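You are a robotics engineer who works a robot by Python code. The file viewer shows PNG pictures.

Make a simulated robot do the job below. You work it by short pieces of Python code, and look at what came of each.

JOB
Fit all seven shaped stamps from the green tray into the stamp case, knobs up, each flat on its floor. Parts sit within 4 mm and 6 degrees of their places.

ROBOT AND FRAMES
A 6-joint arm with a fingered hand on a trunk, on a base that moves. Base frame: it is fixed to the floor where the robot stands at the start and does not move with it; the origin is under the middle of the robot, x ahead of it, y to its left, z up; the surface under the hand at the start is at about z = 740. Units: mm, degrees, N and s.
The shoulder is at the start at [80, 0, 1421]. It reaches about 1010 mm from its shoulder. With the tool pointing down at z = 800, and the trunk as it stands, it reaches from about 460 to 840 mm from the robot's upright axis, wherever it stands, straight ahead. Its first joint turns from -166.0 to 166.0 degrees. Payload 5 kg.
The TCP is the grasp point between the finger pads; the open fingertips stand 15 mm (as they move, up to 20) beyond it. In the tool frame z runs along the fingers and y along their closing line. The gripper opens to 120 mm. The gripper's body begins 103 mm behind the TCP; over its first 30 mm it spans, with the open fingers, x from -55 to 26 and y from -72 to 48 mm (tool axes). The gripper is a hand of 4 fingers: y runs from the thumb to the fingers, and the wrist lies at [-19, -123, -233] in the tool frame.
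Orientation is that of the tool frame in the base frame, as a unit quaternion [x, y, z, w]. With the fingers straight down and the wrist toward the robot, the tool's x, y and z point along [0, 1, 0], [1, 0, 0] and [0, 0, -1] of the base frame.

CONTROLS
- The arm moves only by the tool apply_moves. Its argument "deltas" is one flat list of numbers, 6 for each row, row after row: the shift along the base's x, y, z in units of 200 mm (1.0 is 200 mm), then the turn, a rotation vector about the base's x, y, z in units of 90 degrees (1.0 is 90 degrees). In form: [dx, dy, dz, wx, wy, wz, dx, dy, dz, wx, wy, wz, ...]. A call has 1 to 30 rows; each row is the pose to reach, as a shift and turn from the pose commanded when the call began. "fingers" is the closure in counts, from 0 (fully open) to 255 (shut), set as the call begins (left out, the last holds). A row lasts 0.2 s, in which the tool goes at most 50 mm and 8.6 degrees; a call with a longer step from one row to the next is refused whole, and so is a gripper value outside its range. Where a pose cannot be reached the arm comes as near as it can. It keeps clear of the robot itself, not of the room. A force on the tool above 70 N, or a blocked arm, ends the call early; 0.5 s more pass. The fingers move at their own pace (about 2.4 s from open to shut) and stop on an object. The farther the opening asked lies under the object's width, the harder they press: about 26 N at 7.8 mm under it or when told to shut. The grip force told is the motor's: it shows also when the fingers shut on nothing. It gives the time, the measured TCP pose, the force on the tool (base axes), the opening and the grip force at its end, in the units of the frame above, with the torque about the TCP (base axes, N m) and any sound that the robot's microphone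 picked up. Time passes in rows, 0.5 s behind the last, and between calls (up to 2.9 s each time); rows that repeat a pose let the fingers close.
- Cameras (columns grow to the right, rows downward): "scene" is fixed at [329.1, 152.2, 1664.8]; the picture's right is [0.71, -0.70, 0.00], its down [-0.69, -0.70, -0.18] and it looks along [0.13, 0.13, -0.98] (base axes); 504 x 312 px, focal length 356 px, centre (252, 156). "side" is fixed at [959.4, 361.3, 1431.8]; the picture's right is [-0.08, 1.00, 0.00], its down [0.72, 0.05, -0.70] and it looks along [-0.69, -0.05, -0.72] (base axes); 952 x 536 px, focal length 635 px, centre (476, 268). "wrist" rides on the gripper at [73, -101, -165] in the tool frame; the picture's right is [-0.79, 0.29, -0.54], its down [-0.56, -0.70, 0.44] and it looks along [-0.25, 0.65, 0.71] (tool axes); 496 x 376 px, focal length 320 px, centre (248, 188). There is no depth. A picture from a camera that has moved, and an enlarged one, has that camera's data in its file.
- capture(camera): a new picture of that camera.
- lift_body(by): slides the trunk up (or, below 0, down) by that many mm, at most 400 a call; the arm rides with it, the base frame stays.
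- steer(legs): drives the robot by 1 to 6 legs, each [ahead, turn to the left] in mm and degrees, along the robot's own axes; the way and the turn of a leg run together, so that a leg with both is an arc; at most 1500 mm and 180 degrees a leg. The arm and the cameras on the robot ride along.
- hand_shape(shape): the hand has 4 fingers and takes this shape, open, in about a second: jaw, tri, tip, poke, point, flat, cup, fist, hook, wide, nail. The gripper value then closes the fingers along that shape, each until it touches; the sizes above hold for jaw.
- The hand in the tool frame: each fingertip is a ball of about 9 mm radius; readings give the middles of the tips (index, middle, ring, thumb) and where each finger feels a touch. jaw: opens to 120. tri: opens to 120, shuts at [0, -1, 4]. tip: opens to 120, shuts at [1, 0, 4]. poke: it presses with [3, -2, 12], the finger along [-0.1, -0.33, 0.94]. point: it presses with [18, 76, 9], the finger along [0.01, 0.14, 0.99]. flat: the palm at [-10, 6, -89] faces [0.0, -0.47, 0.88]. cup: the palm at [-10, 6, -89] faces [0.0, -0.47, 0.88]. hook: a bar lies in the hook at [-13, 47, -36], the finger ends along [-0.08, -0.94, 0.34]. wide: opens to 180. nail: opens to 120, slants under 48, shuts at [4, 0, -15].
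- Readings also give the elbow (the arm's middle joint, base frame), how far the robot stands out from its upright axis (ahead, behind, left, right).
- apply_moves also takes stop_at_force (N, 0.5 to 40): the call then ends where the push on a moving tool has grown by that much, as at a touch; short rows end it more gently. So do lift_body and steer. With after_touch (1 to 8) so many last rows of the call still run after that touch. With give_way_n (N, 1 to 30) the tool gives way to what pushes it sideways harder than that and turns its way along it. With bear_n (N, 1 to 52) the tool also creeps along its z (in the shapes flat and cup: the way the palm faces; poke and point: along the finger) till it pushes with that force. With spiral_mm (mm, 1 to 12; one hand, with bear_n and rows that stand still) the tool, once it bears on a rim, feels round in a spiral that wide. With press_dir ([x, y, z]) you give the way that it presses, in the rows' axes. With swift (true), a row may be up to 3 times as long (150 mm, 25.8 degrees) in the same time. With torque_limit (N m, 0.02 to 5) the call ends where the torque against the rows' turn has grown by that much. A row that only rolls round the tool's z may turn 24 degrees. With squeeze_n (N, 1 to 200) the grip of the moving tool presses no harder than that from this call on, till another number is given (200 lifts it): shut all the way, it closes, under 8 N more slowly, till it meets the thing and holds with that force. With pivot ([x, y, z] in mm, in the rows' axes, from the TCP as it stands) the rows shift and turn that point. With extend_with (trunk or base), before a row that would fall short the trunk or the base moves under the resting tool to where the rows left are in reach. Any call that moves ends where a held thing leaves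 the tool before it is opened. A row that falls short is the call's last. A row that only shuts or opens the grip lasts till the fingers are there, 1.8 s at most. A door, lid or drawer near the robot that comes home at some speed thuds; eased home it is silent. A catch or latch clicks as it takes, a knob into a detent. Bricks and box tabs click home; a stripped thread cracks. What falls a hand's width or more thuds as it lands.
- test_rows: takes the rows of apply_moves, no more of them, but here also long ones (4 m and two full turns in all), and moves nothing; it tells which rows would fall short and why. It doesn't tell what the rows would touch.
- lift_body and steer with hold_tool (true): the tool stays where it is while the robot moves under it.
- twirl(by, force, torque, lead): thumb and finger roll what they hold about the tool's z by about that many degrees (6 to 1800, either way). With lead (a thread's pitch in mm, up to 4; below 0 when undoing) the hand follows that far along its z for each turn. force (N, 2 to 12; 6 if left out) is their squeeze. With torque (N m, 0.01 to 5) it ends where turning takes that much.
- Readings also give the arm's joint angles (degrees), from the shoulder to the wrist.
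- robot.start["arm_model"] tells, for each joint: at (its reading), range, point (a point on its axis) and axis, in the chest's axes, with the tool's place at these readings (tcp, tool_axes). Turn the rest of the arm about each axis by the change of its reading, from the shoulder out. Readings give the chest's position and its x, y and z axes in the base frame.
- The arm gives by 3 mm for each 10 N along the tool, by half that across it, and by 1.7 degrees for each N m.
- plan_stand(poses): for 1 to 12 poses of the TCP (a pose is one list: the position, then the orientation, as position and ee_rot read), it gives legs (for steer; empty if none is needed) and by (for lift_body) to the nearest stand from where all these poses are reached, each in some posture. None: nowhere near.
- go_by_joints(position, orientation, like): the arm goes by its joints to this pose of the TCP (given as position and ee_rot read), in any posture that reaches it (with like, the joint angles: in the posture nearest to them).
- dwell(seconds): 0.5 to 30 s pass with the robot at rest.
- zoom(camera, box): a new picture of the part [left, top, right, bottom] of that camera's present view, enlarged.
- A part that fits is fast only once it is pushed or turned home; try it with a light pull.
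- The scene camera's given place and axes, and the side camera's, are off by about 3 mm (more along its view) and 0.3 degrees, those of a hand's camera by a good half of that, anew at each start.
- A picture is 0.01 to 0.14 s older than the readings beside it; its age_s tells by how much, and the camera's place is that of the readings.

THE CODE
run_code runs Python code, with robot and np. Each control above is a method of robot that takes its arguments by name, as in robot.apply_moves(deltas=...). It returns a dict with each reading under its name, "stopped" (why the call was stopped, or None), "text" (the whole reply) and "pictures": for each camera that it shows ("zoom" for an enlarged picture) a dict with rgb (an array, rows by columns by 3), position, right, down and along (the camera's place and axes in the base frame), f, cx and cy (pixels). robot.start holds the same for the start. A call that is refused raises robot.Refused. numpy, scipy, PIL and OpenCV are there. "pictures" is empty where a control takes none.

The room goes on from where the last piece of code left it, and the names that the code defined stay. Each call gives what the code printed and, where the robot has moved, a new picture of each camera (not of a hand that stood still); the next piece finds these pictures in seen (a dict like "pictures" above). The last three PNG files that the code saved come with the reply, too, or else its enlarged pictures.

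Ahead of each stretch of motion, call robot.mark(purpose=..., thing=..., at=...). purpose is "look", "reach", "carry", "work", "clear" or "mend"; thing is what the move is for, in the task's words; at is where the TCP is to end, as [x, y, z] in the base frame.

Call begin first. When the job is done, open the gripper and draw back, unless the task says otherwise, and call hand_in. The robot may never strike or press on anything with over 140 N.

Request:
begin()

```text
The code runs in /workdir/runs/start0.
clock: 0.0
position: [413.9, 427.8, 1039.9]
ee_rot: [0.707, 0.707, -0.001, 0.001]
wrist_force: [-0.9, -0.5, -0.6]
moment: [-0.01, 0.01, 0.05]
opening: 119.9
finger_force: 0.0
shape: jaw
fingertips: [[8.0, 68.1, 4.8], [-13.6, 69.4, 6.1], [-36.5, 69.1, -0.1], [-0.5, -68.8, 1.9]]
joint angles: [-62.7, 22.6, 0.0, 112.4, -35.1, -111.8, 42.5]
elbow: [164.9, 169.5, 1061.5]
trunk travel left (down, up): [-700.0, 140.0]
robot x, y, heading: [-2.0, 0.5, -0.2]
stands out: [506.0, 296.0, 519.0, 338.0]
chest position: [-0.1, 0.0, 1420.8]
chest axes: [[1.0, 0.0, -0.0001], [0.0, 1.0, -0.0001], [0.0001, 0.0001, 1.0]]
at 0 s; pictures: scene, wrist, side
```

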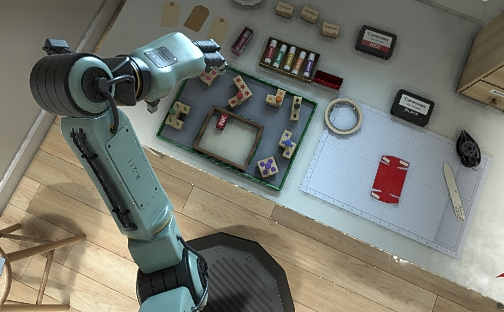

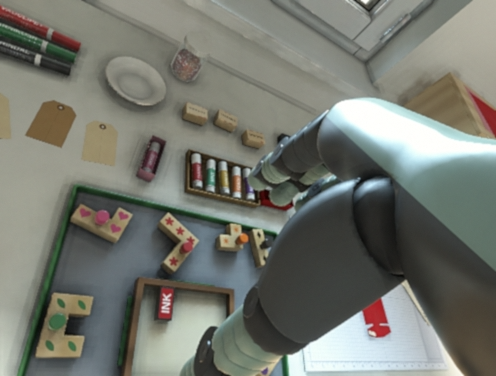

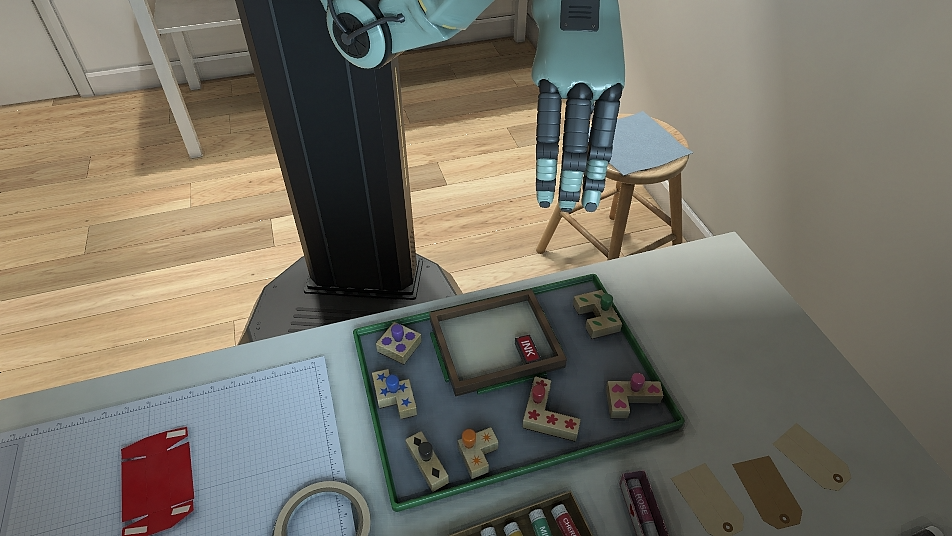

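```python
import numpy as np, json
from PIL import Image
print(robot.start.keys())
print(robot.start['arm_model'])
for k,p in robot.start['pictures'].items():
    print(k,{a:b for a,b in p.items() if a!='rgb'})
z=robot.zoom(camera='side',box=[340,260,700,520])
print(z['text'])
print({a:b for a,b in z['pictures']['zoom'].items() if a!='rgb'}, z['pictures']['zoom']['rgb'].shape)
z2=robot.zoom(camera='scene',box=[150,55,330,200])
z3=robot.zoom(camera='wrist',box=[20,170,300,376])
```

```text
dict_keys(['stopped', 'text', 'clock', 'position', 'ee_rot', 'wrist_force', 'moment', 'opening', 'finger_force', 'shape', 'fingertips', 'joint angles', 'elbow', 'trunk travel left (down, up)', 'robot x, y, heading', 'stands out', 'chest position', 'chest axes', 'pictures', 'arm_model'])
{'at': [-62.7, 22.65, 0.0, 112.44, -35.12, -111.77, 42.52], 'range': [[-164.0, 164.0], [-66.0, 124.0], [0.0, 0.0], [2.0, 147.0], [-164.0, 164.0], [-115.0, 115.0], [-172.0, 172.0]], 'point': [[79.9, -0.2, 105.1], [79.9, -0.2, 0.1], [101.5, 41.6, -112.6], [168.2, 170.9, -360.7], [216.0, 263.5, -311.0], [290.8, 408.5, -147.3], [332.9, 408.5, -203.3]], 'axis': [[0.0001, 0.0001, -1.0], [0.8886, -0.4586, 0.0], [0.0, 0.0, 0.0], [0.8886, -0.4586, 0.0], [0.3238, 0.6273, 0.7082], [0.54, -0.7372, 0.4061], [0.6014, 0.0005, -0.7989]], 'slides': [False, False, False, False, False, False, False], 'tcp': [413.6, 428.0, -380.4], 'tool_axes': [[-0.0001, 1.0, 0.0005], [1.0, 0.0001, -0.0005], [-0.0005, 0.0005, -1.0]]}
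scene {'position': array([ 329.1,  152.2, 1664.8]), 'right': array([ 0.7111, -0.7031,  0.    ]), 'down': array([-0.6916, -0.6995, -0.1802]), 'along': array([ 0.1267,  0.1281, -0.9836]), 'f': 356.0, 'cx': 252.0, 'cy': 156.0, 'age_s': 0.038}
wrist {'position': array([ 312.1,  500.5, 1205.1]), 'right': array([ 0.2879, -0.7894,  0.5422]), 'down': array([-0.7001, -0.5598, -0.4432]), 'along': array([ 0.6534, -0.2521, -0.7138]), 'f': 320.5, 'cx': 248.0, 'cy': 188.0, 'age_s': 0.034}
side {'position': array([ 959.4,  361.3, 1431.8]), 'right': array([-0.0756,  0.9971,  0.    ]), 'down': array([ 0.7153,  0.0542, -0.6967]), 'along': array([-0.6947, -0.0527, -0.7173]), 'f': 635.4, 'cx': 476.0, 'cy': 268.0, 'age_s': 0.041}
2.06 times; it has an f, cx and cy of its own
{'position': array([ 959.4,  361.3, 1431.8]), 'right': array([-0.0756,  0.9971,  0.    ]), 'down': array([ 0.7153,  0.0542, -0.6967]), 'along': array([-0.6947, -0.0527, -0.7173]), 'f': 1309.8, 'cx': 385.3, 'cy': 16.5, 'age_s': 0.041} (536, 952, 3)
at 0 s; pictures: 002_zoom.png, 003_zoom.png, 004_zoom.png
```

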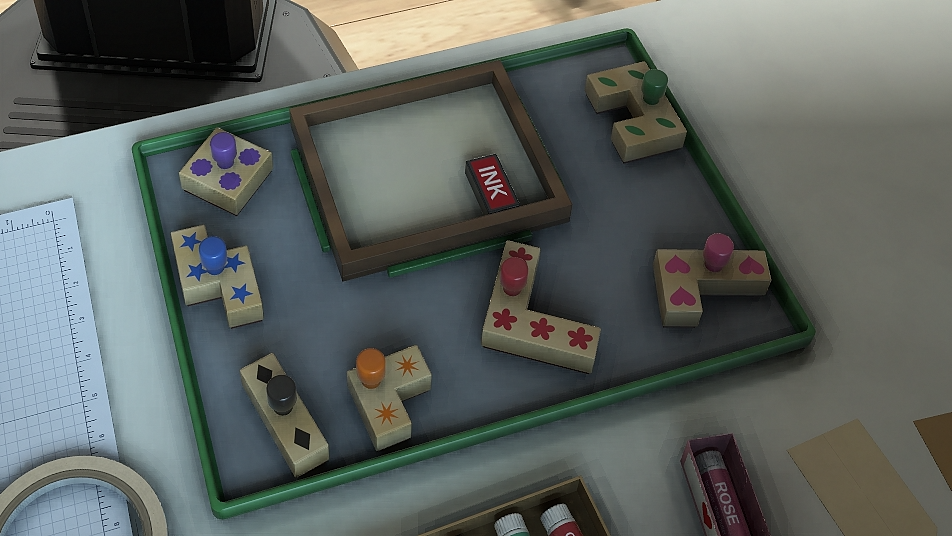

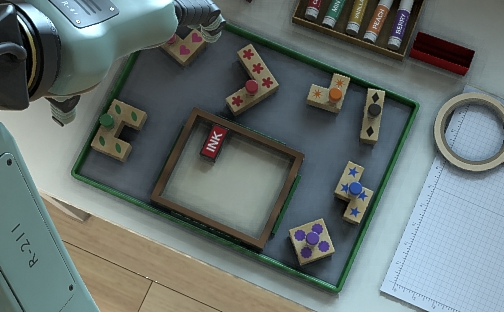

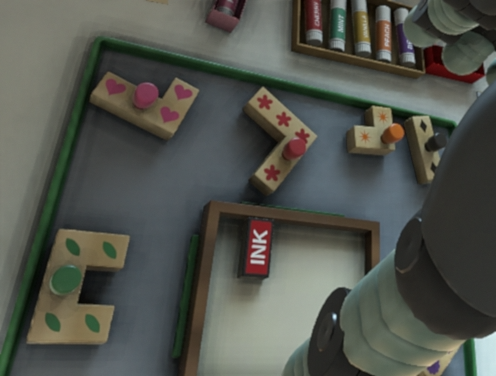

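```python
import cv2, pickle
def zm(cam,box):
    return robot.zoom(camera=cam,box=box)['pictures']['zoom']
Z={}
Z['s_case']=zm('side',[420,280,580,400])
Z['s_left']=zm('side',[350,310,510,420])
Z['s_ll']=zm('side',[380,405,540,505])
for k in Z: 
    print(k,Z[k]['rgb'].shape,Z[k]['f'],Z[k]['cx'],Z[k]['cy'])
    Image.fromarray(Z[k]['rgb']).save(k+'.png')
```

```text
s_case (536, 952, 3) 2837.9 368.8 -53.6
s_left (536, 952, 3) 3095.9 700.1 -204.7
s_ll (536, 952, 3) 3405.5 561.8 -734.3
at 0 s; pictures: s_case.png, s_left.png, s_ll.png
```

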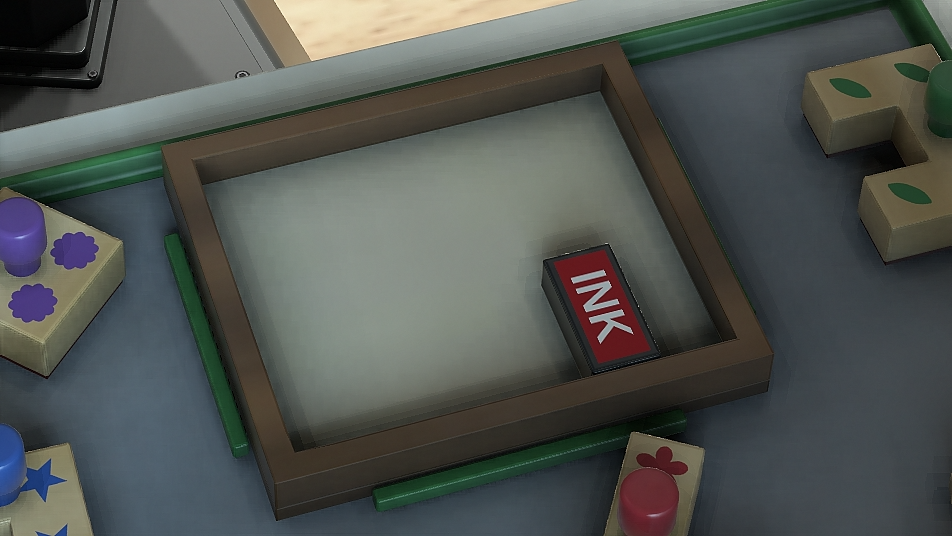

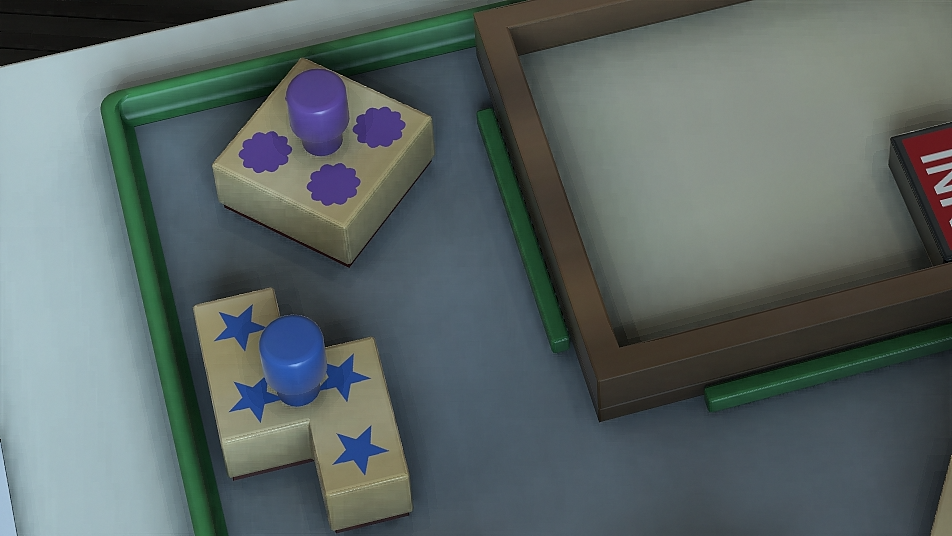

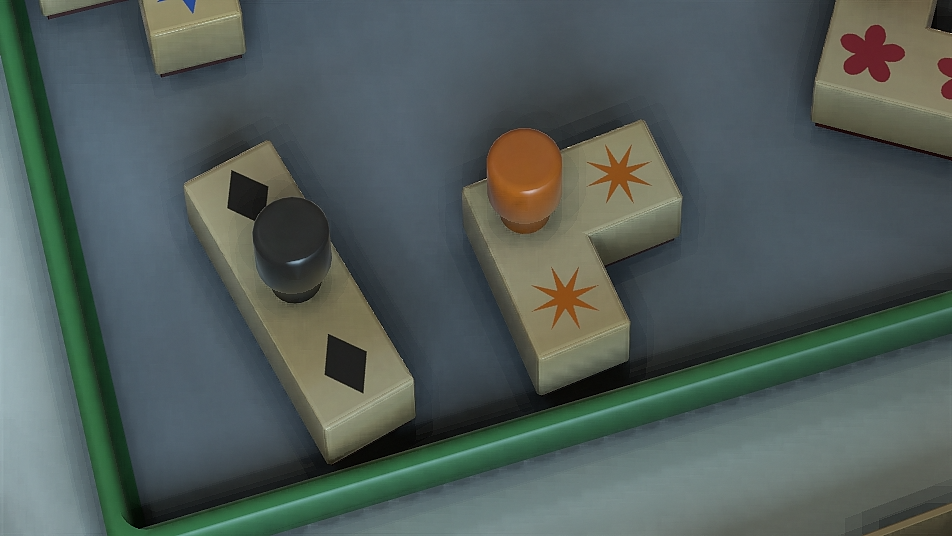

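```python
Z['s_red']=zm('side',[480,360,640,450])
Z['s_pink']=zm('side',[560,350,720,440])
Z['s_green']=zm('side',[510,265,670,355])
for k in ['s_red','s_pink','s_green']: 
    print(k,Z[k]['rgb'].shape,Z[k]['f'],Z[k]['cx'],Z[k]['cy'])
    Image.fromarray(Z[k]['rgb']).save(k+'.png')
```

```text
s_red (536, 952, 3) 3780.3 -23.8 -547.1
s_pink (536, 952, 3) 3780.3 -499.8 -487.6
s_green (536, 952, 3) 3780.3 -202.3 18.1
at 0 s; pictures: s_red.png, s_pink.png, s_green.png
```

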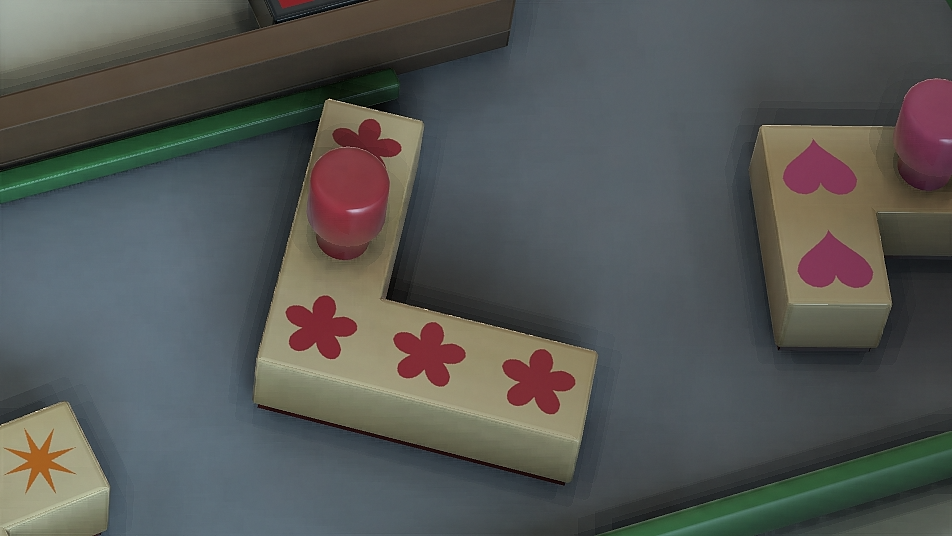

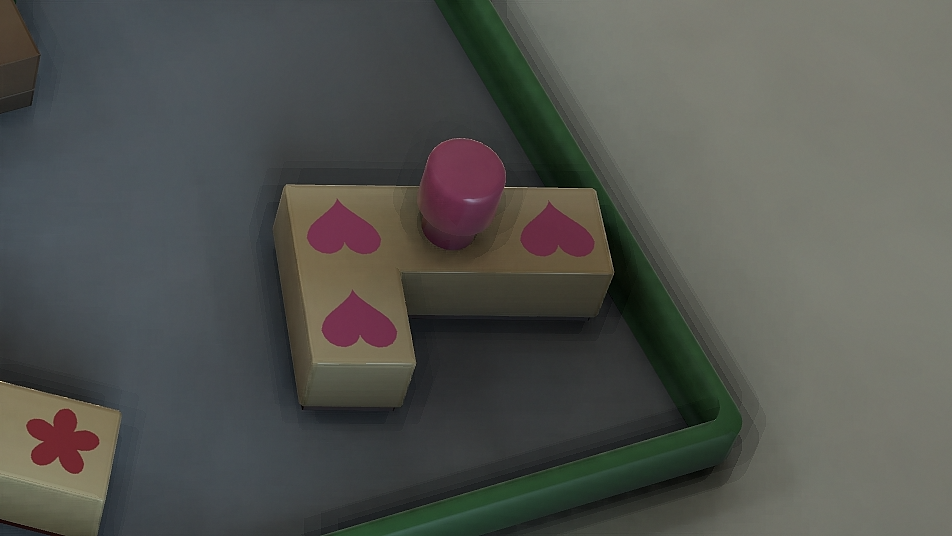

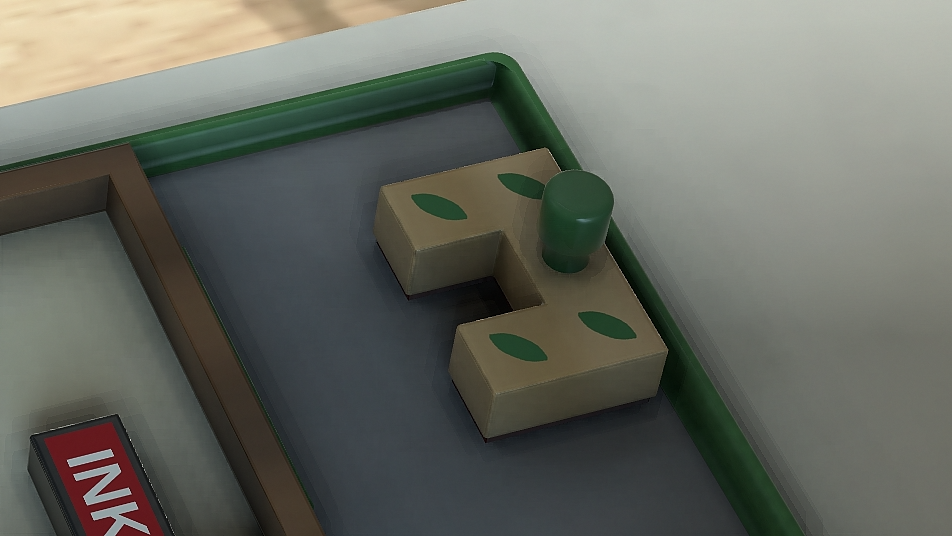

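```python
Z['c_case']=zm('scene',[180,100,285,175])
Z['c_right']=zm('scene',[235,125,325,185])
Z['c_top']=zm('scene',[220,70,310,128])
Z['c_left']=zm('scene',[150,60,250,135])
for k in ['c_case','c_right','c_top','c_left']: 
    print(k,Z[k]['rgb'].shape,Z[k]['f'],Z[k]['cx'],Z[k]['cy'])
for k in ['c_case','c_right','c_top']: 
    Image.fromarray(Z[k]['rgb']).resize((1008,624),Image.BICUBIC).save(k+'.png')
```

```text
c_case (312, 504, 3) 1480.9 333.1 233.0
c_right (312, 504, 3) 1851.2 106.4 161.2
c_top (312, 504, 3) 1915.0 182.1 462.6
c_left (312, 504, 3) 1480.9 468.3 399.4
at 0 s; pictures: c_case.png, c_right.png, c_top.png
```

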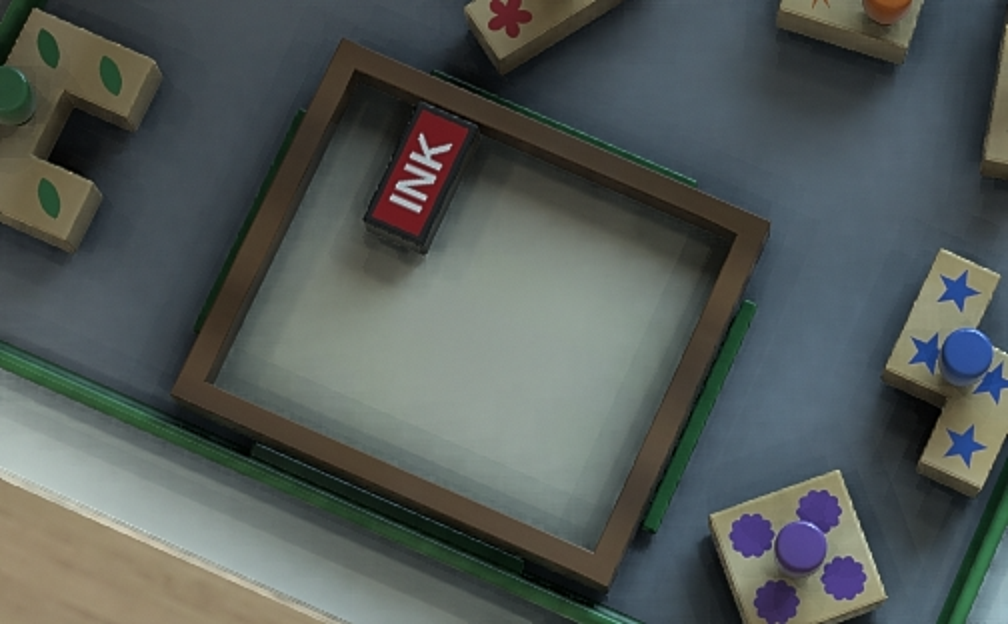

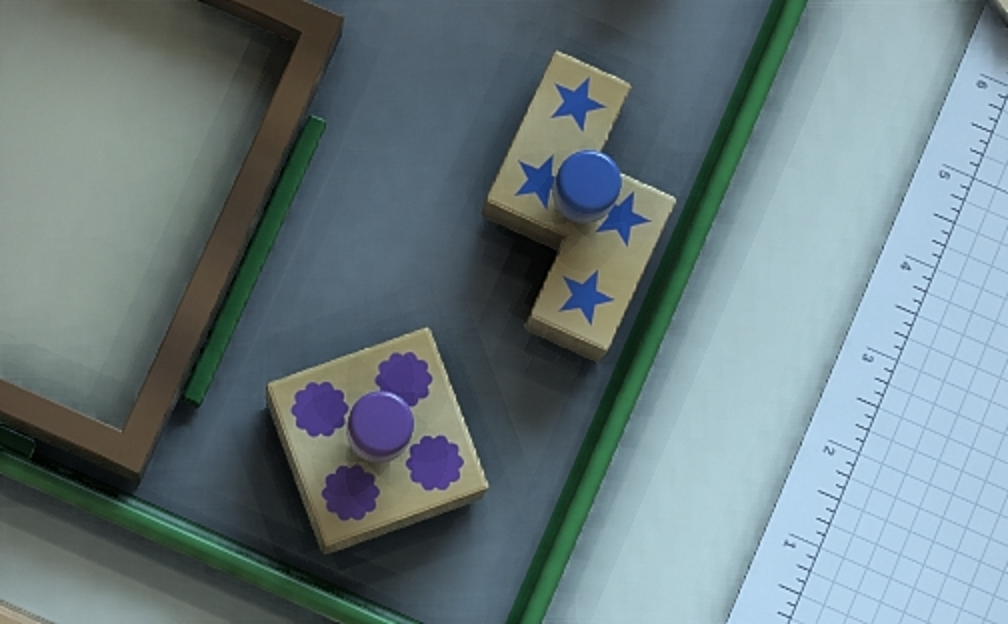

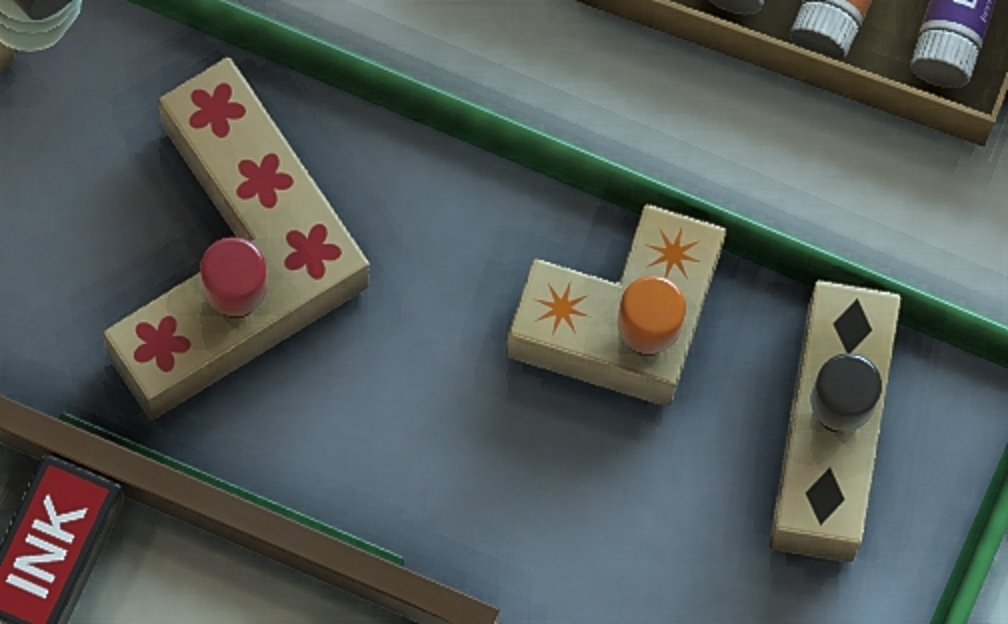

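```python
Z['w_green']=zm('wrist',[20,275,130,365])
Z['w_pink']=zm('wrist',[50,180,160,262])
Z['w_red']=zm('wrist',[140,200,280,305])
Z['w_case']=zm('wrist',[110,265,250,376])
for k in ['w_green','w_pink','w_red']: 
    Image.fromarray(Z[k]['rgb']).resize((992,752),Image.BICUBIC).save(k+'.png')
def ray(p,uv):
    d=p['along']+p['right']*(uv[0]-p['cx'])/p['f']+p['down']*(uv[1]-p['cy'])/p['f']
    return p['position'],d/np.linalg.norm(d)
def atz(p,uv,z):
    o,d=ray(p,uv); return o+d*(z-o[2])/d[2]
def proj(p,X):
    X=np.asarray(X,float)-p['position']
    w=X@p['along']
    return np.stack([p['cx']+p['f']*(X@p['right'])/w,p['cy']+p['f']*(X@p['down'])/w],-1)
def tri(*obs):
    A=np.zeros((3,3));b=np.zeros(3);R=[]
    for p,uv in obs:
        o,d=ray(p,uv);M=np.eye(3)-np.outer(d,d);A+=M;b+=M@o;R.append((o,M))
    X=np.linalg.solve(A,b)
    return X,[np.linalg.norm(M@(X-o)) for o,M in R]
np.set_printoptions(precision=1,suppress=True,linewidth=160)
h=lambda u,v:(u/2,v/2)
for n,a,b in [('in1',(193,160),h(594,553)),('in2',(602,64),h(206,382)),('in3',(737,338),h(355,69)),('in4',(295,452),h(736,233)),
              ('o1',(163,145),h(609,585)),('o2',(618,42),h(173,393)),('o3',(773,352),h(342,38)),('o4',(277,484),h(770,222)),
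              ('fl2',(601,91),h(216,385)),('fl1',(203,184),h(594,556))]:
    print(n,*tri((Z['s_case'],a),(Z['c_case'],b)))
for n,a,b in [('r1',(329,99),h(105,333)),('r2',(423,122),h(147,402)),('r3',(598,351),h(161,97)),('r4',(581,440),h(229,58)),('r5',(258,358),h(369,263)),('r6',(385,299),h(255,241)),('knob',(350,178),h(234,268))]:
    print(n,*tri((Z['s_red'],a),(Z['c_top'],b)))
```

```text
in1 [409.9 265.7 766.8] [np.float64(0.2643635380128906), np.float64(0.2643635380128219)]
in2 [361.8 388.7 767.2] [np.float64(0.6244154964637685), np.float64(0.6244154964638939)]
in3 [464.4 429.5 766.9] [np.float64(0.5560707723257281), np.float64(0.5560707723256054)]
in4 [512.4 306.7 766.4] [np.float64(0.11005697006256425), np.float64(0.11005697006257935)]
o1 [406.  255.6 768.2] [np.float64(0.6970901412490715), np.float64(0.6970901412490569)]
o2 [352.2 393.5 767.2] [np.float64(0.7411242944293827), np.float64(0.7411242944294703)]
o3 [468.6 439.8 766.8] [np.float64(0.5116288512901187), np.float64(0.511628851290016)]
o4 [522.7 302.2 765.3] [np.float64(0.48191049745098313), np.float64(0.4819104974508664)]
fl2 [363.7 388.9 756.5] [np.float64(0.8458792580645973), np.float64(0.8458792580645165)]
fl1 [410.  267.4 755.3] [np.float64(1.1944824088261066), np.float64(1.1944824088262669)]
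r1 [502.9 407.7 777.7] [np.float64(7.926301696458207), np.float64(7.926301696458138)]
r2 [498.9 411.9 755.9] [np.float64(9.775767006304413), np.float64(9.775767006304353)]
r3 [555.5 453.9 767.6] [np.float64(0.8770322772442825), np.float64(0.8770322772444075)]
r4 [575.  449.8 766.4] [np.float64(0.9898531735677977), np.float64(0.9898531735677087)]
r5 [561.9 386.7 767.2] [np.float64(0.6339058615837864), np.float64(0.6339058615837821)]
r6 [546.1 411.4 766.2] [np.float64(1.21882379959499), np.float64(1.2188237995949975)]
knob [532.5 403.2 788.4] [np.float64(0.7124407908215461), np.float64(0.7124407908215851)]
at 0 s; pictures: w_green.png, w_pink.png, w_red.png
```

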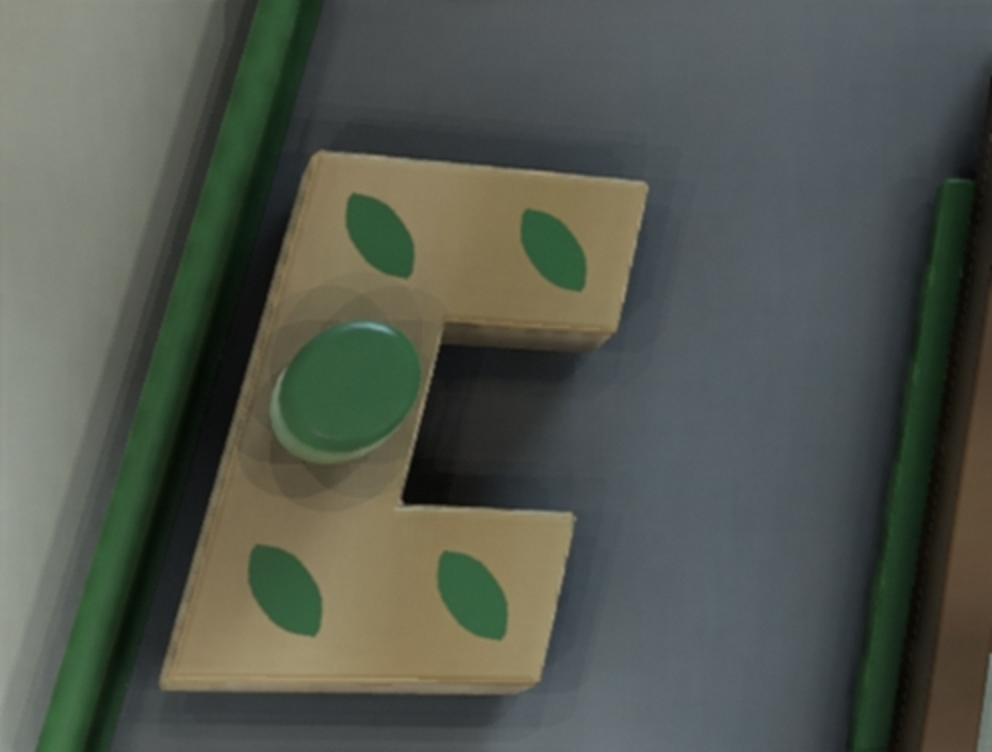

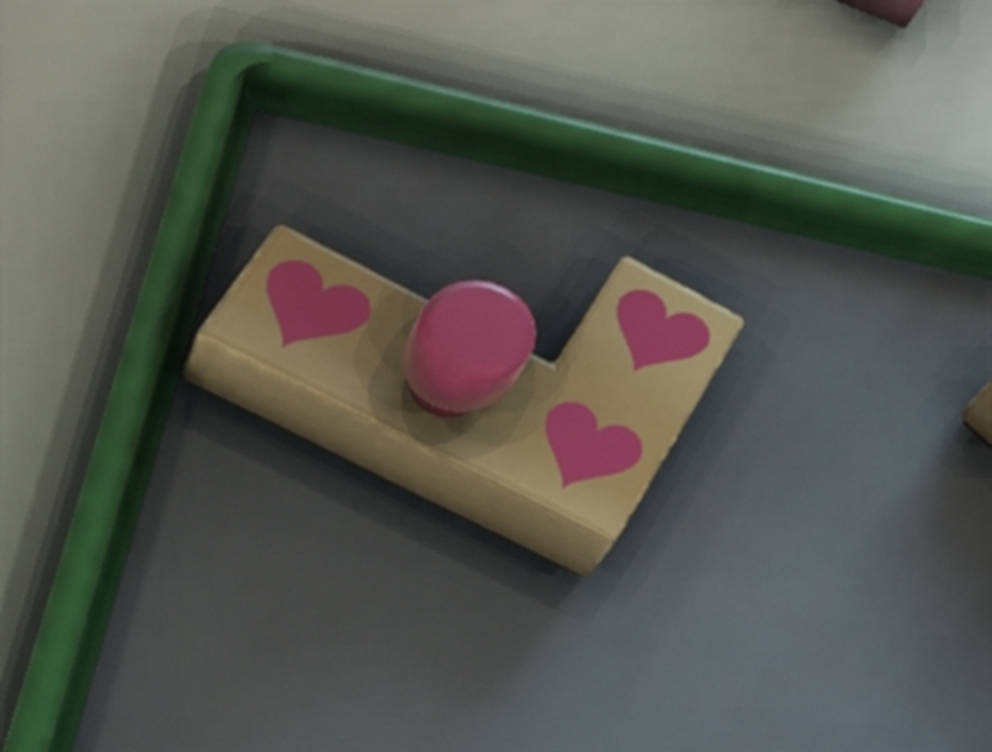

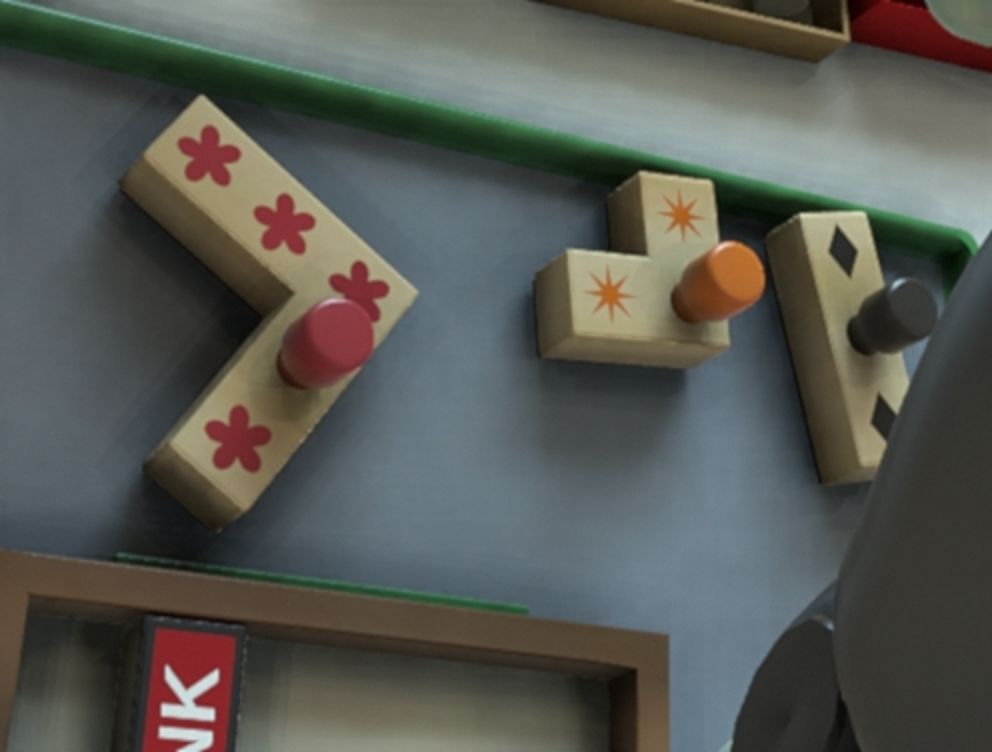

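```python
zt=767
pts={'purple':('s_left',[(305,58),(432,118),(347,229),(213,164)],(317,90)),
'blue':('s_left',[(193,305),(273,288),(373,337),(408,474),(328,494),(310,420),(223,441)],(292,339)),
'black':('s_ll',[(184,183),(269,141),(413,378),(325,429)],(291,226)),
'orange':('s_ll',[(462,189),(643,120),(681,197),(588,236),(629,320),(538,358)],(524,157)),
'red':('s_red',[(329,99),(423,122),(385,299),(598,351),(581,440),(258,358)],(350,178)),
'pink':('s_pink',[(285,184),(597,188),(613,272),(401,272),(415,363),(313,363)],(466,168)),
'green':('s_green',[(381,186),(547,148),(668,348),(495,394),(457,325),(543,304),(503,231),(415,252)],(579,195)),
'ink':('s_case',[(543,260),(609,243),(661,356),(593,374)],(600,306))}
for n,(k,P,kn) in pts.items():
    W=np.array([atz(Z[k],p,zt) for p in P])[:,:2]
    d=np.roll(W,-1,0)-W
    print(n,'knob',atz(Z[k],kn,788.5));print(W.tolist().__repr__()[:0],W.T);print('  len',np.linalg.norm(d,axis=1),'ang',np.degrees(np.arctan2(d[:,1],d[:,0])))
```

```text
purple knob [452.7 221.  788.5]
 [[424.8 443.  481.4 462.9]
 [211.2 249.  231.7 192.6]]
  len [42.  42.2 43.3 42.4] ang [  64.3  -24.2 -115.3  154. ]
blue knob [531.  227.5 788.5]
 [[508.3 501.5 514.5 553.8 560.9 540.3 548. ]
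 [195.8 215.5 243.6 258.2 239.4 231.6 211. ]]
  len [20.8 31.  41.9 20.1 22.1 22.  42.5] ang [ 109.1   65.1   20.4  -69.3 -159.2  -69.6 -159.1]
black knob [616.6 279.1 788.5]
 [[596.8 585.3 637.3 649.6]
 [252.  269.  306.  289.3]]
  len [20.4 63.8 20.8 64.7] ang [ 124.    35.5  -53.7 -144.9]
orange knob [597.1 325.8 788.5]
 [[593.7 574.1 592.  602.6 621.1 631. ]
 [312.  349.9 359.1 339.8 349.7 331.4]]
  len [42.7 20.2 22.  21.  20.8 42.1] ang [ 117.3   27.3  -61.1   28.2  -61.7 -152.5]
red knob [532.3 403.9 788.5]
 [[498.8 503.1 546.2 554.9 574.9 561.6]
 [400.7 420.4 412.5 454.8 450.7 387.3]]
  len [20.1 43.8 43.2 20.5 64.8 64.2] ang [  77.7  -10.4   78.4  -11.5 -101.9  167.9]
pink knob [506.6 523.6 788.5]
 [[498.3 494.4 514.9 518.2 539.5 541.1]
 [490.9 555.8 556.5 513.1 514.  493.6]]
  len [65.  20.5 43.5 21.4 20.5 42.8] ang [  93.5    1.9  -85.7    2.4  -85.7 -176.4]
green knob [378.8 495.  788.5]
 [[360.  344.9 404.3 420.6 401.2 393.4 371.9 379.9]
 [453.3 493.  516.4 476.8 469.2 489.1 481.1 460.5]]
  len [42.4 63.8 42.9 20.8 21.3 22.9 22.1 21.2] ang [ 110.8   21.6  -67.7 -158.7  111.2 -159.8  -68.8 -160.1]
ink knob [472.1 389.6 788.5]
 [[440.2 432.4 472.3 480.1]
 [373.4 392.7 408.3 389. ]]
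  len [20.8 42.8 20.8 42.8] ang [ 112.1   21.3  -68.1 -158.7]
at 0 s; pictures: none, as the robot has not moved
```

```python
CELLS={'purple':[(-.5,-.5),(.5,-.5),(.5,.5),(-.5,.5)],
'blue':[(-1,-.5),(0,-.5),(0,.5),(1,.5)],
'black':[(-1,0),(0,0),(1,0)],
'orange':[(0,0),(1,0),(0,1)],
'red':[(-1,0),(0,0),(1,0),(1,1),(1,2)],
'pink':[(0,1),(0,0),(0,-1),(1,-1)],
'green':[(-1,0),(0,0),(1,0),(-1,-1),(1,-1)],
'ink':[(-.5,0),(.5,0)]}
POSE0={'purple':(452.7,221,65),'blue':(531,227.5,20.6),'black':(617,279.1,35.3),'orange':(597.5,325.8,28),'red':(532.5,403.9,-11.5),'pink':(506.6,523.6,3),'green':(378.8,495,21.3),'ink':(456.2,390.8,21.4)}
names=[n for n in CELLS if n!='ink']
def rot2(a):
    a=np.radians(a);return np.array([[np.cos(a),-np.sin(a)],[np.sin(a),np.cos(a)]])
free={(i,j) for i in range(5) for j in range(6)}-{(3,4),(4,4)}
PL={}
for n in names:
    PL[n]={}
    for r in range(4):
        c=np.array(CELLS[n])@rot2(90*r).T
        for i in range(5):
            for j in range(6):
                o=np.array([i,j])-c[0]
                s=frozenset(tuple(int(round(x)) for x in q) for q in c+o)
                if s<=free: PL[n].setdefault(s,[]).append((90*r,tuple(np.round(o,1))))
sols=[]
def solve(fr,rem,cur):
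    if not rem: sols.append(dict(cur));return
    c=min(fr)
    for n in rem:
        for s in PL[n]:
            if c in s and s<=fr:
                cur[n]=s;solve(fr-s,[m for m in rem if m!=n],cur);del cur[n]
solve(frozenset(free),names,{})
print(len(sols))
L={'purple':'P','blue':'B','black':'K','orange':'O','red':'R','pink':'H','green':'G'}
for s in sols:
    g=[['#']*6 for _ in range(5)]
    for n,c in s.items():
        for i,j in c:g[i][j]=L[n]
    print('\n'.join(''.join(r) for r in g))
    print({n:[(int(round((21.5+r-POSE0[n][2]+180)%360-180)),tuple(map(float,o))) for r,o in PL[n][c]] for n,c in s.items()})
```

```text
1
HHHOPP
HBOOPP
KBBRRR
KGBG#R
KGGG#R
{'pink': [(18, (0.0, 1.0))], 'orange': [(174, (1.0, 3.0))], 'purple': [(-44, (0.5, 4.5)), (46, (0.5, 4.5)), (136, (0.5, 4.5)), (-134, (0.5, 4.5))], 'blue': [(1, (2.0, 1.5)), (-179, (2.0, 1.5))], 'black': [(-14, (3.0, 0.0)), (166, (3.0, 0.0))], 'red': [(-147, (3.0, 5.0))], 'green': [(-90, (4.0, 2.0))]}
at 0 s; pictures: none, as the robot has not moved
```

```python
def vheight(p,top,bot,z):
    T=atz(p,top,z)
    zs=np.arange(z-40,z+40,0.05)
    e=[np.linalg.norm(proj(p,[T[0],T[1],q])-bot) for q in zs]
    return zs[np.argmin(e)],min(e)
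print('red',vheight(Z['s_red'],(581,440),(568,483),767),vheight(Z['s_red'],(258,358),(254,403),767))
print('pink',vheight(Z['s_pink'],(415,363),(403,407),767))
print('case outer',vheight(Z['s_case'],(277,484),(277,520),767),vheight(Z['s_case'],(773,352),(768,390),767),'seam',vheight(Z['s_case'],(277,484),(277,511),767))
print('case inner',vheight(Z['s_case'],(602,64),(601,91),767),vheight(Z['s_case'],(193,160),(203,184),767))
print('ink',vheight(Z['s_case'],(543,260),(542,288),767))
def crop(p,box,s,name):
    im=Image.fromarray(p['rgb']).crop(box);im=im.resize((im.width*s,im.height*s),Image.BICUBIC);im.save(name)
crop(Z['s_red'],(240,130,460,430),3,'a.png')
crop(Z['s_case'],(500,200,800,420),4,'b.png')
crop(Z['s_case'],(140,110,340,260),5,'c.png')
```

```text
red (np.float64(749.9499999999791), np.float64(3.106155151885656)) (np.float64(749.6999999999794), np.float64(0.7132626003044455))
pink (np.float64(750.4499999999787), np.float64(2.27719003572852))
case outer (np.float64(748.99999999998), np.float64(1.3923514851877556)) (np.float64(748.4499999999805), np.float64(1.6026073399601177)) seam (np.float64(753.5499999999759), np.float64(1.0198539923041317))
case inner (np.float64(754.1999999999753), np.float64(1.4657791853445699)) (np.float64(755.1999999999744), np.float64(8.4048874501038))
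ink (np.float64(753.449999999976), np.float64(1.0846404557324498))
at 0 s; pictures: a.png, b.png, c.png
```

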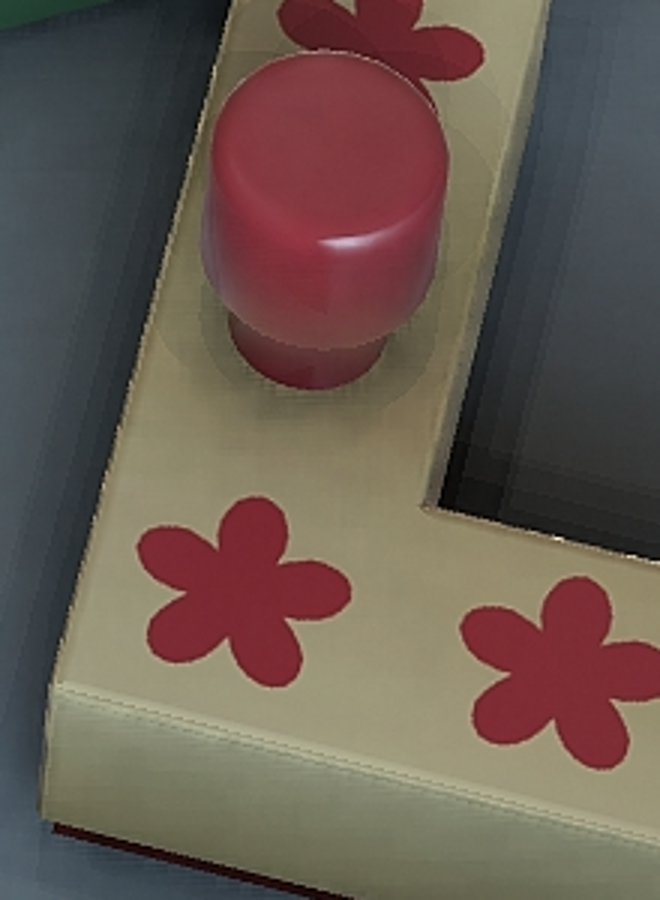

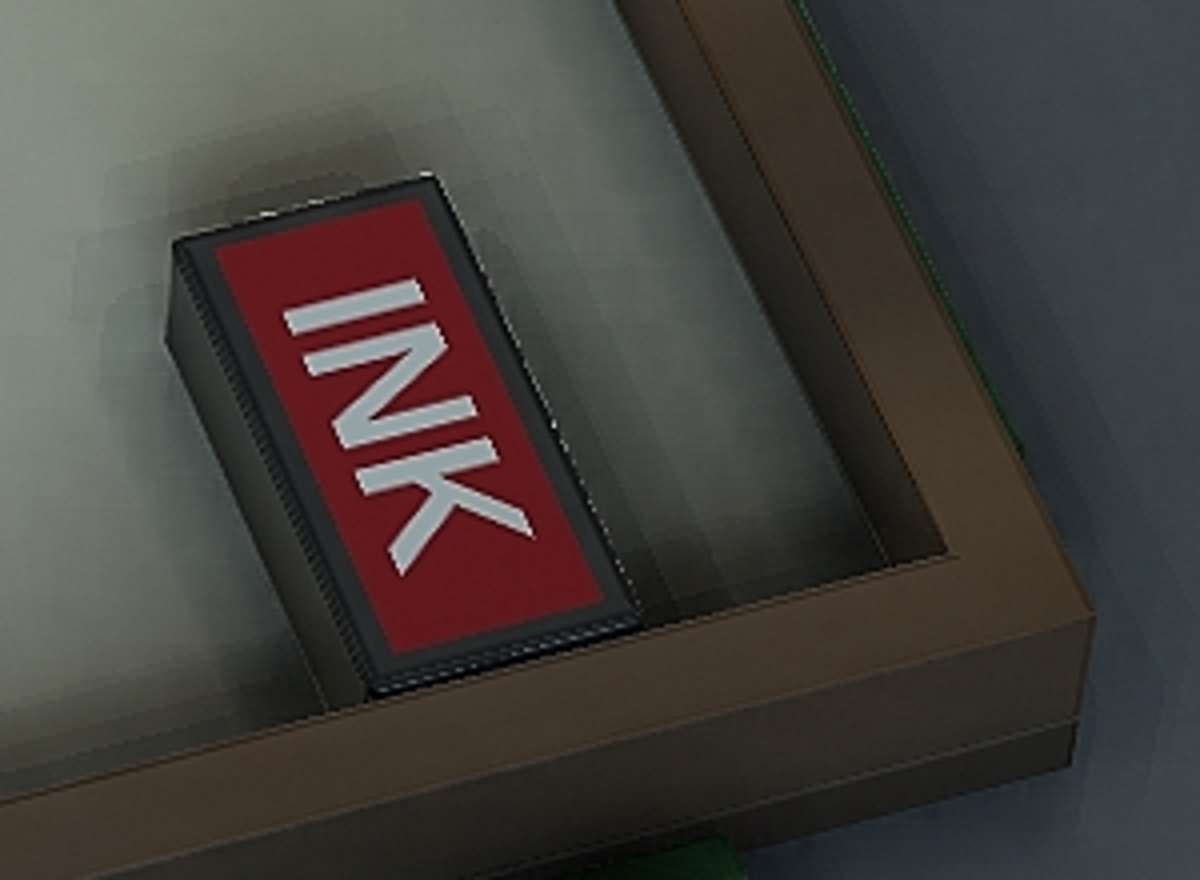

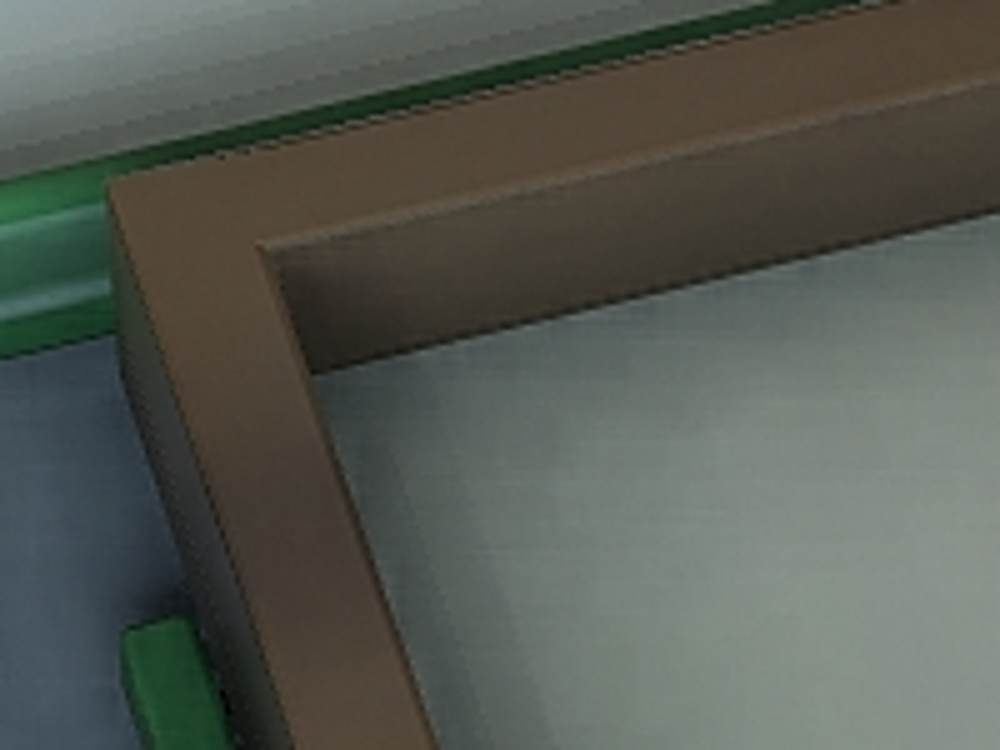

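```python
src=r'''
import numpy as np, cv2
from scipy.spatial.transform import Rotation as Rot
from scipy.ndimage import map_coordinates, gaussian_filter1d
from scipy.optimize import least_squares
from PIL import Image, ImageDraw
def gridpoly(cells):
    E={}
    for i,j in cells:
        c=[(i-.5,j-.5),(i+.5,j-.5),(i+.5,j+.5),(i-.5,j+.5)]
        for a,b in zip(c,c[1:]+c[:1]):
            if (b,a) in E: del E[(b,a)]
            else: E[(a,b)]=1
    nx={a:b for a,b in E}; p=next(iter(nx)); P=[p]
    while nx[P[-1]]!=p: P.append(nx[P[-1]])
    P=np.array(P,float); d0=P-np.roll(P,1,0); d1=np.roll(P,-1,0)-P
    k=np.abs(d0[:,0]*d1[:,1]-d0[:,1]*d1[:,0])>0
    P,d0,d1=P[k],d0[k],d1[k]
    N=np.stack([-d0[:,1],d0[:,0]],1)+np.stack([-d1[:,1],d1[:,0]],1)
    return P,N
def Rz(a): return Rot.from_euler('z',a,degrees=True).as_matrix()
def camfix(p,c):
    # c: translation along the camera's axes (mm), rotation about them (deg)
    A=np.stack([p['right'],p['down'],p['along']],1); U,_,V=np.linalg.svd(A); A=U@V
    B=A@Rot.from_rotvec(np.radians(c[3:6])).as_matrix()
    q=dict(p); q['position']=p['position']+A@c[:3]; q['right'],q['down'],q['along']=B.T
    return q
def proj(p,X):
    X=np.asarray(X,float)-p['position']; w=X@p['along']
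    return np.stack([p['cx']+p['f']*(X@p['right'])/w,p['cy']+p['f']*(X@p['down'])/w],-1)
def hitbox(O,D,lo,hi):
    with np.errstate(divide='ignore',invalid='ignore'):
        t0=(lo-O)/D;t1=(hi-O)/D
    tn=np.minimum(t0,t1).max(1);tf=np.maximum(t0,t1).min(1)
    return (tf>np.maximum(tn,0)+1e-6)
def hitcyl(O,D,r,z0,z1):
    ta=(z0-O[:,2])/D[:,2];tb=(z1-O[:,2])/D[:,2]
    lo=np.maximum(np.minimum(ta,tb),0);hi=np.maximum(ta,tb)
    t=-(O[:,:2]*D[:,:2]).sum(1)/((D[:,:2]**2).sum(1)+1e-12); t=np.clip(t,lo,np.maximum(hi,lo))
    return (hi>0)&(np.linalg.norm(O[:,:2]+t[:,None]*D[:,:2],axis=1)<r)
def findedge(p,X,T,rng,minc=4,sig=0.8):
    # X points, T unit tangents (3D); rng search range in mm
    img=p.setdefault('fl',p['rgb'].astype(np.float32))
    u=proj(p,X); t=proj(p,X+T*0.6)-u; tl=np.linalg.norm(t,axis=1,keepdims=True); n=np.stack([-t[:,1],t[:,0]],1)/tl
    sc=p['f']/np.median((X-p['position'])@p['along']); r=max(rng*sc,2.0)
    s=np.arange(-r-3,r+3.01,0.25)
    prof=0
    for k in (-1,-.5,0,.5,1):
        q=u[:,None,:]+k*t[:,None,:]+s[None,:,None]*n[:,None,:]-0.5
        prof=prof+np.stack([map_coordinates(img[...,c],[q[...,1],q[...,0]],order=1,mode='nearest') for c in range(3)],-1)/5
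    g=np.linalg.norm(gaussian_filter1d(prof,sig*4,axis=1,order=1),axis=-1)*4
    w=np.exp(-0.5*(s/r)**2)*(np.abs(s)<=r)
    pk=np.zeros_like(g,bool); pk[:,1:-1]=(g[:,1:-1]>=g[:,:-2])&(g[:,1:-1]>g[:,2:])
    i=np.argmax(g*w*pk,1); a=np.arange(len(X)); i=np.clip(i,1,len(s)-2)
    g0,g1,g2=g[a,i-1],g[a,i],g[a,i+1]
    off=s[i]+0.25*np.clip(0.5*(g0-g2)/(g0-2*g1+g2-1e-9),-1,1)
    H,W=img.shape[:2]
    ok=(g1>minc)&(np.abs(off)<=r)&(u[:,0]>4)&(u[:,0]<W-4)&(u[:,1]>4)&(u[:,1]<H-4)
    return u+off[:,None]*n,n,ok,sc
'''
open('vis.py','w').write(src); exec(src)
POLY={n:gridpoly(c) for n,c in CELLS.items()}
# geometry parameters
G=dict(pitch=22.0,s=0.75,hw=16.5,A=55.3,B=66.2,t=7.6,hwall=13.0,hout=18.2,kh=22.0,kr=7.8,inks=0.75)
def samples(n,G):
    # returns local points, tangents, outward normals, kind (0 top, 1 bottom); fixed count
    out=[]
    def add(a,b,m,kind,nrm):
        f=(np.arange(m)+0.5)/m; L=np.linalg.norm(b-a); f=(2+f*(L-4))/L
        T=(b-a)/L
        out.append(np.c_[a+f[:,None]*(b-a),np.tile(T,(m,1)),np.tile(nrm,(m,1)),np.full(m,kind)])
    if n=='case':
        for sg,e,h in((-1,0,G['hwall']),(1,G['t'],G['hout'])):
            P=np.array([(-1,-1),(1,-1),(1,1),(-1,1)])*np.array([G['A']+e,G['B']+e])
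            for a,b in zip(P,np.roll(P,-1,0)):
                d=(b-a)/np.linalg.norm(b-a); nr=np.array([d[1],-d[0],0])*sg
                add(np.r_[a,0],np.r_[b,0],40,0,nr); add(np.r_[a,-h],np.r_[b,-h],20,1,nr)
    else:
        P0,N=POLY[n]; P=P0*G['pitch']+N*(G['inks'] if n=='ink' else G['s'])
        for k in range(len(P)):
            a,b=P[k],P[(k+1)%len(P)]; m=int(round(np.abs(P0[k]-P0[(k+1)%len(P)]).sum()*10))
            d=(b-a)/np.linalg.norm(b-a); nr=np.array([d[1],-d[0],0])
            add(np.r_[a,0],np.r_[b,0],m,0,nr)
            if n!='ink': add(np.r_[a,-G['hw']],np.r_[b,-G['hw']],m//2,1,nr)
    return np.vstack(out)
def poseR(ps):
    R=Rz(ps[3])
    if len(ps)>4: R=Rot.from_rotvec(np.radians([ps[4],ps[5],0])).as_matrix()@R
    return R
def occluded(X,cam,POSE,G):
    occ=np.zeros(len(X),bool); D=cam['position']-X; D/=np.linalg.norm(D,axis=1,keepdims=True)
    for n,ps in POSE.items():
        R=poseR(ps); O=(X+D*1.5-ps[:3])@R; d=D@R
        if n=='case':
            A,B,t=G['A'],G['B'],G['t']
            for lo,hi in[((A,-B-t),(A+t,B+t)),((-A-t,-B-t),(-A,B+t)),((-A,B),(A,B+t)),((-A,-B-t),(A,-B))]:
                occ|=hitbox(O,d,np.r_[lo,-18],np.r_[hi,0.3])
        else:
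            for c in CELLS[n]:
                c=np.array(c)*G['pitch']; occ|=hitbox(O,d,np.r_[c-10.6,-18],np.r_[c+10.6,0.3])
            if n!='ink': occ|=hitcyl(O,d,9.5,5,23)|hitcyl(O,d,6.5,0,6)
    return occ
def measure(p,cam,n,POSE,G,rng,mask=None):
    S=samples(n,G); ps=POSE[n]; R=poseR(ps)
    X=S[:,:3]@R.T+ps[:3]; T=S[:,3:6]@R.T; N=S[:,6:9]@R.T
    D=cam['position']-X; D/=np.linalg.norm(D,axis=1,keepdims=True); face=(N*D).sum(1)
    vis=~occluded(X,cam,POSE,G)
    vis&=np.where(S[:,9]==0,(face<0)|(face>0.12),face>0.12)
    cam['fl']=p.setdefault('fl',p['rgb'].astype(np.float32))
    u,nn,ok,sc=findedge(cam,X,T,rng,minc=2.0)
    ok&=vis
    if mask is not None: ok&=mask(X,cam)
    kind=np.where(S[:,9]==1,2,np.where(face<0,0,1))  # 0 silhouette top, 1 crease, 2 bottom
    i=np.where(ok)[0]
    return dict(n=n,i=i,u=u[i],nn=nn[i],sc=sc,kind=kind[i])
def overlay(p,cam,POSE,G,name,ms=(),s=1,only=None):
    im=Image.fromarray(p['rgb']).resize((p['rgb'].shape[1]*s,p['rgb'].shape[0]*s),Image.BICUBIC); d=ImageDraw.Draw(im)
    for n,ps in POSE.items():
        if only and n not in only: continue
        S=samples(n,G); X=S[:,:3]@poseR(ps).T+ps[:3]; X=X[~occluded(X,cam,POSE,G)]
        for u in proj(cam,X)*s: d.ellipse([u[0]-1.5,u[1]-1.5,u[0]+.5,u[1]+.5],fill=(255,255,0))
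    for m in ms:
        for u in m['u']*s: d.point((u[0]-.5,u[1]-.5),fill=(255,0,255))
    im.save(name)
POSE={n:np.array([a[0],a[1],767.,a[2]]) for n,a in POSE0.items()}
POSE['case']=np.array([437.1,347.6,767.,21.5])
CAM={'s':np.zeros(6),'c':np.zeros(6),'w':np.zeros(6)}
for k,s in(('s_case',1),('c_top',2),('w_red',2)):
    overlay(Z[k],camfix(Z[k],CAM[k[0]]),POSE,G,k+'.png',s=s)
```

```text
at 0 s; pictures: s_case.png, c_top.png, w_red.png
```

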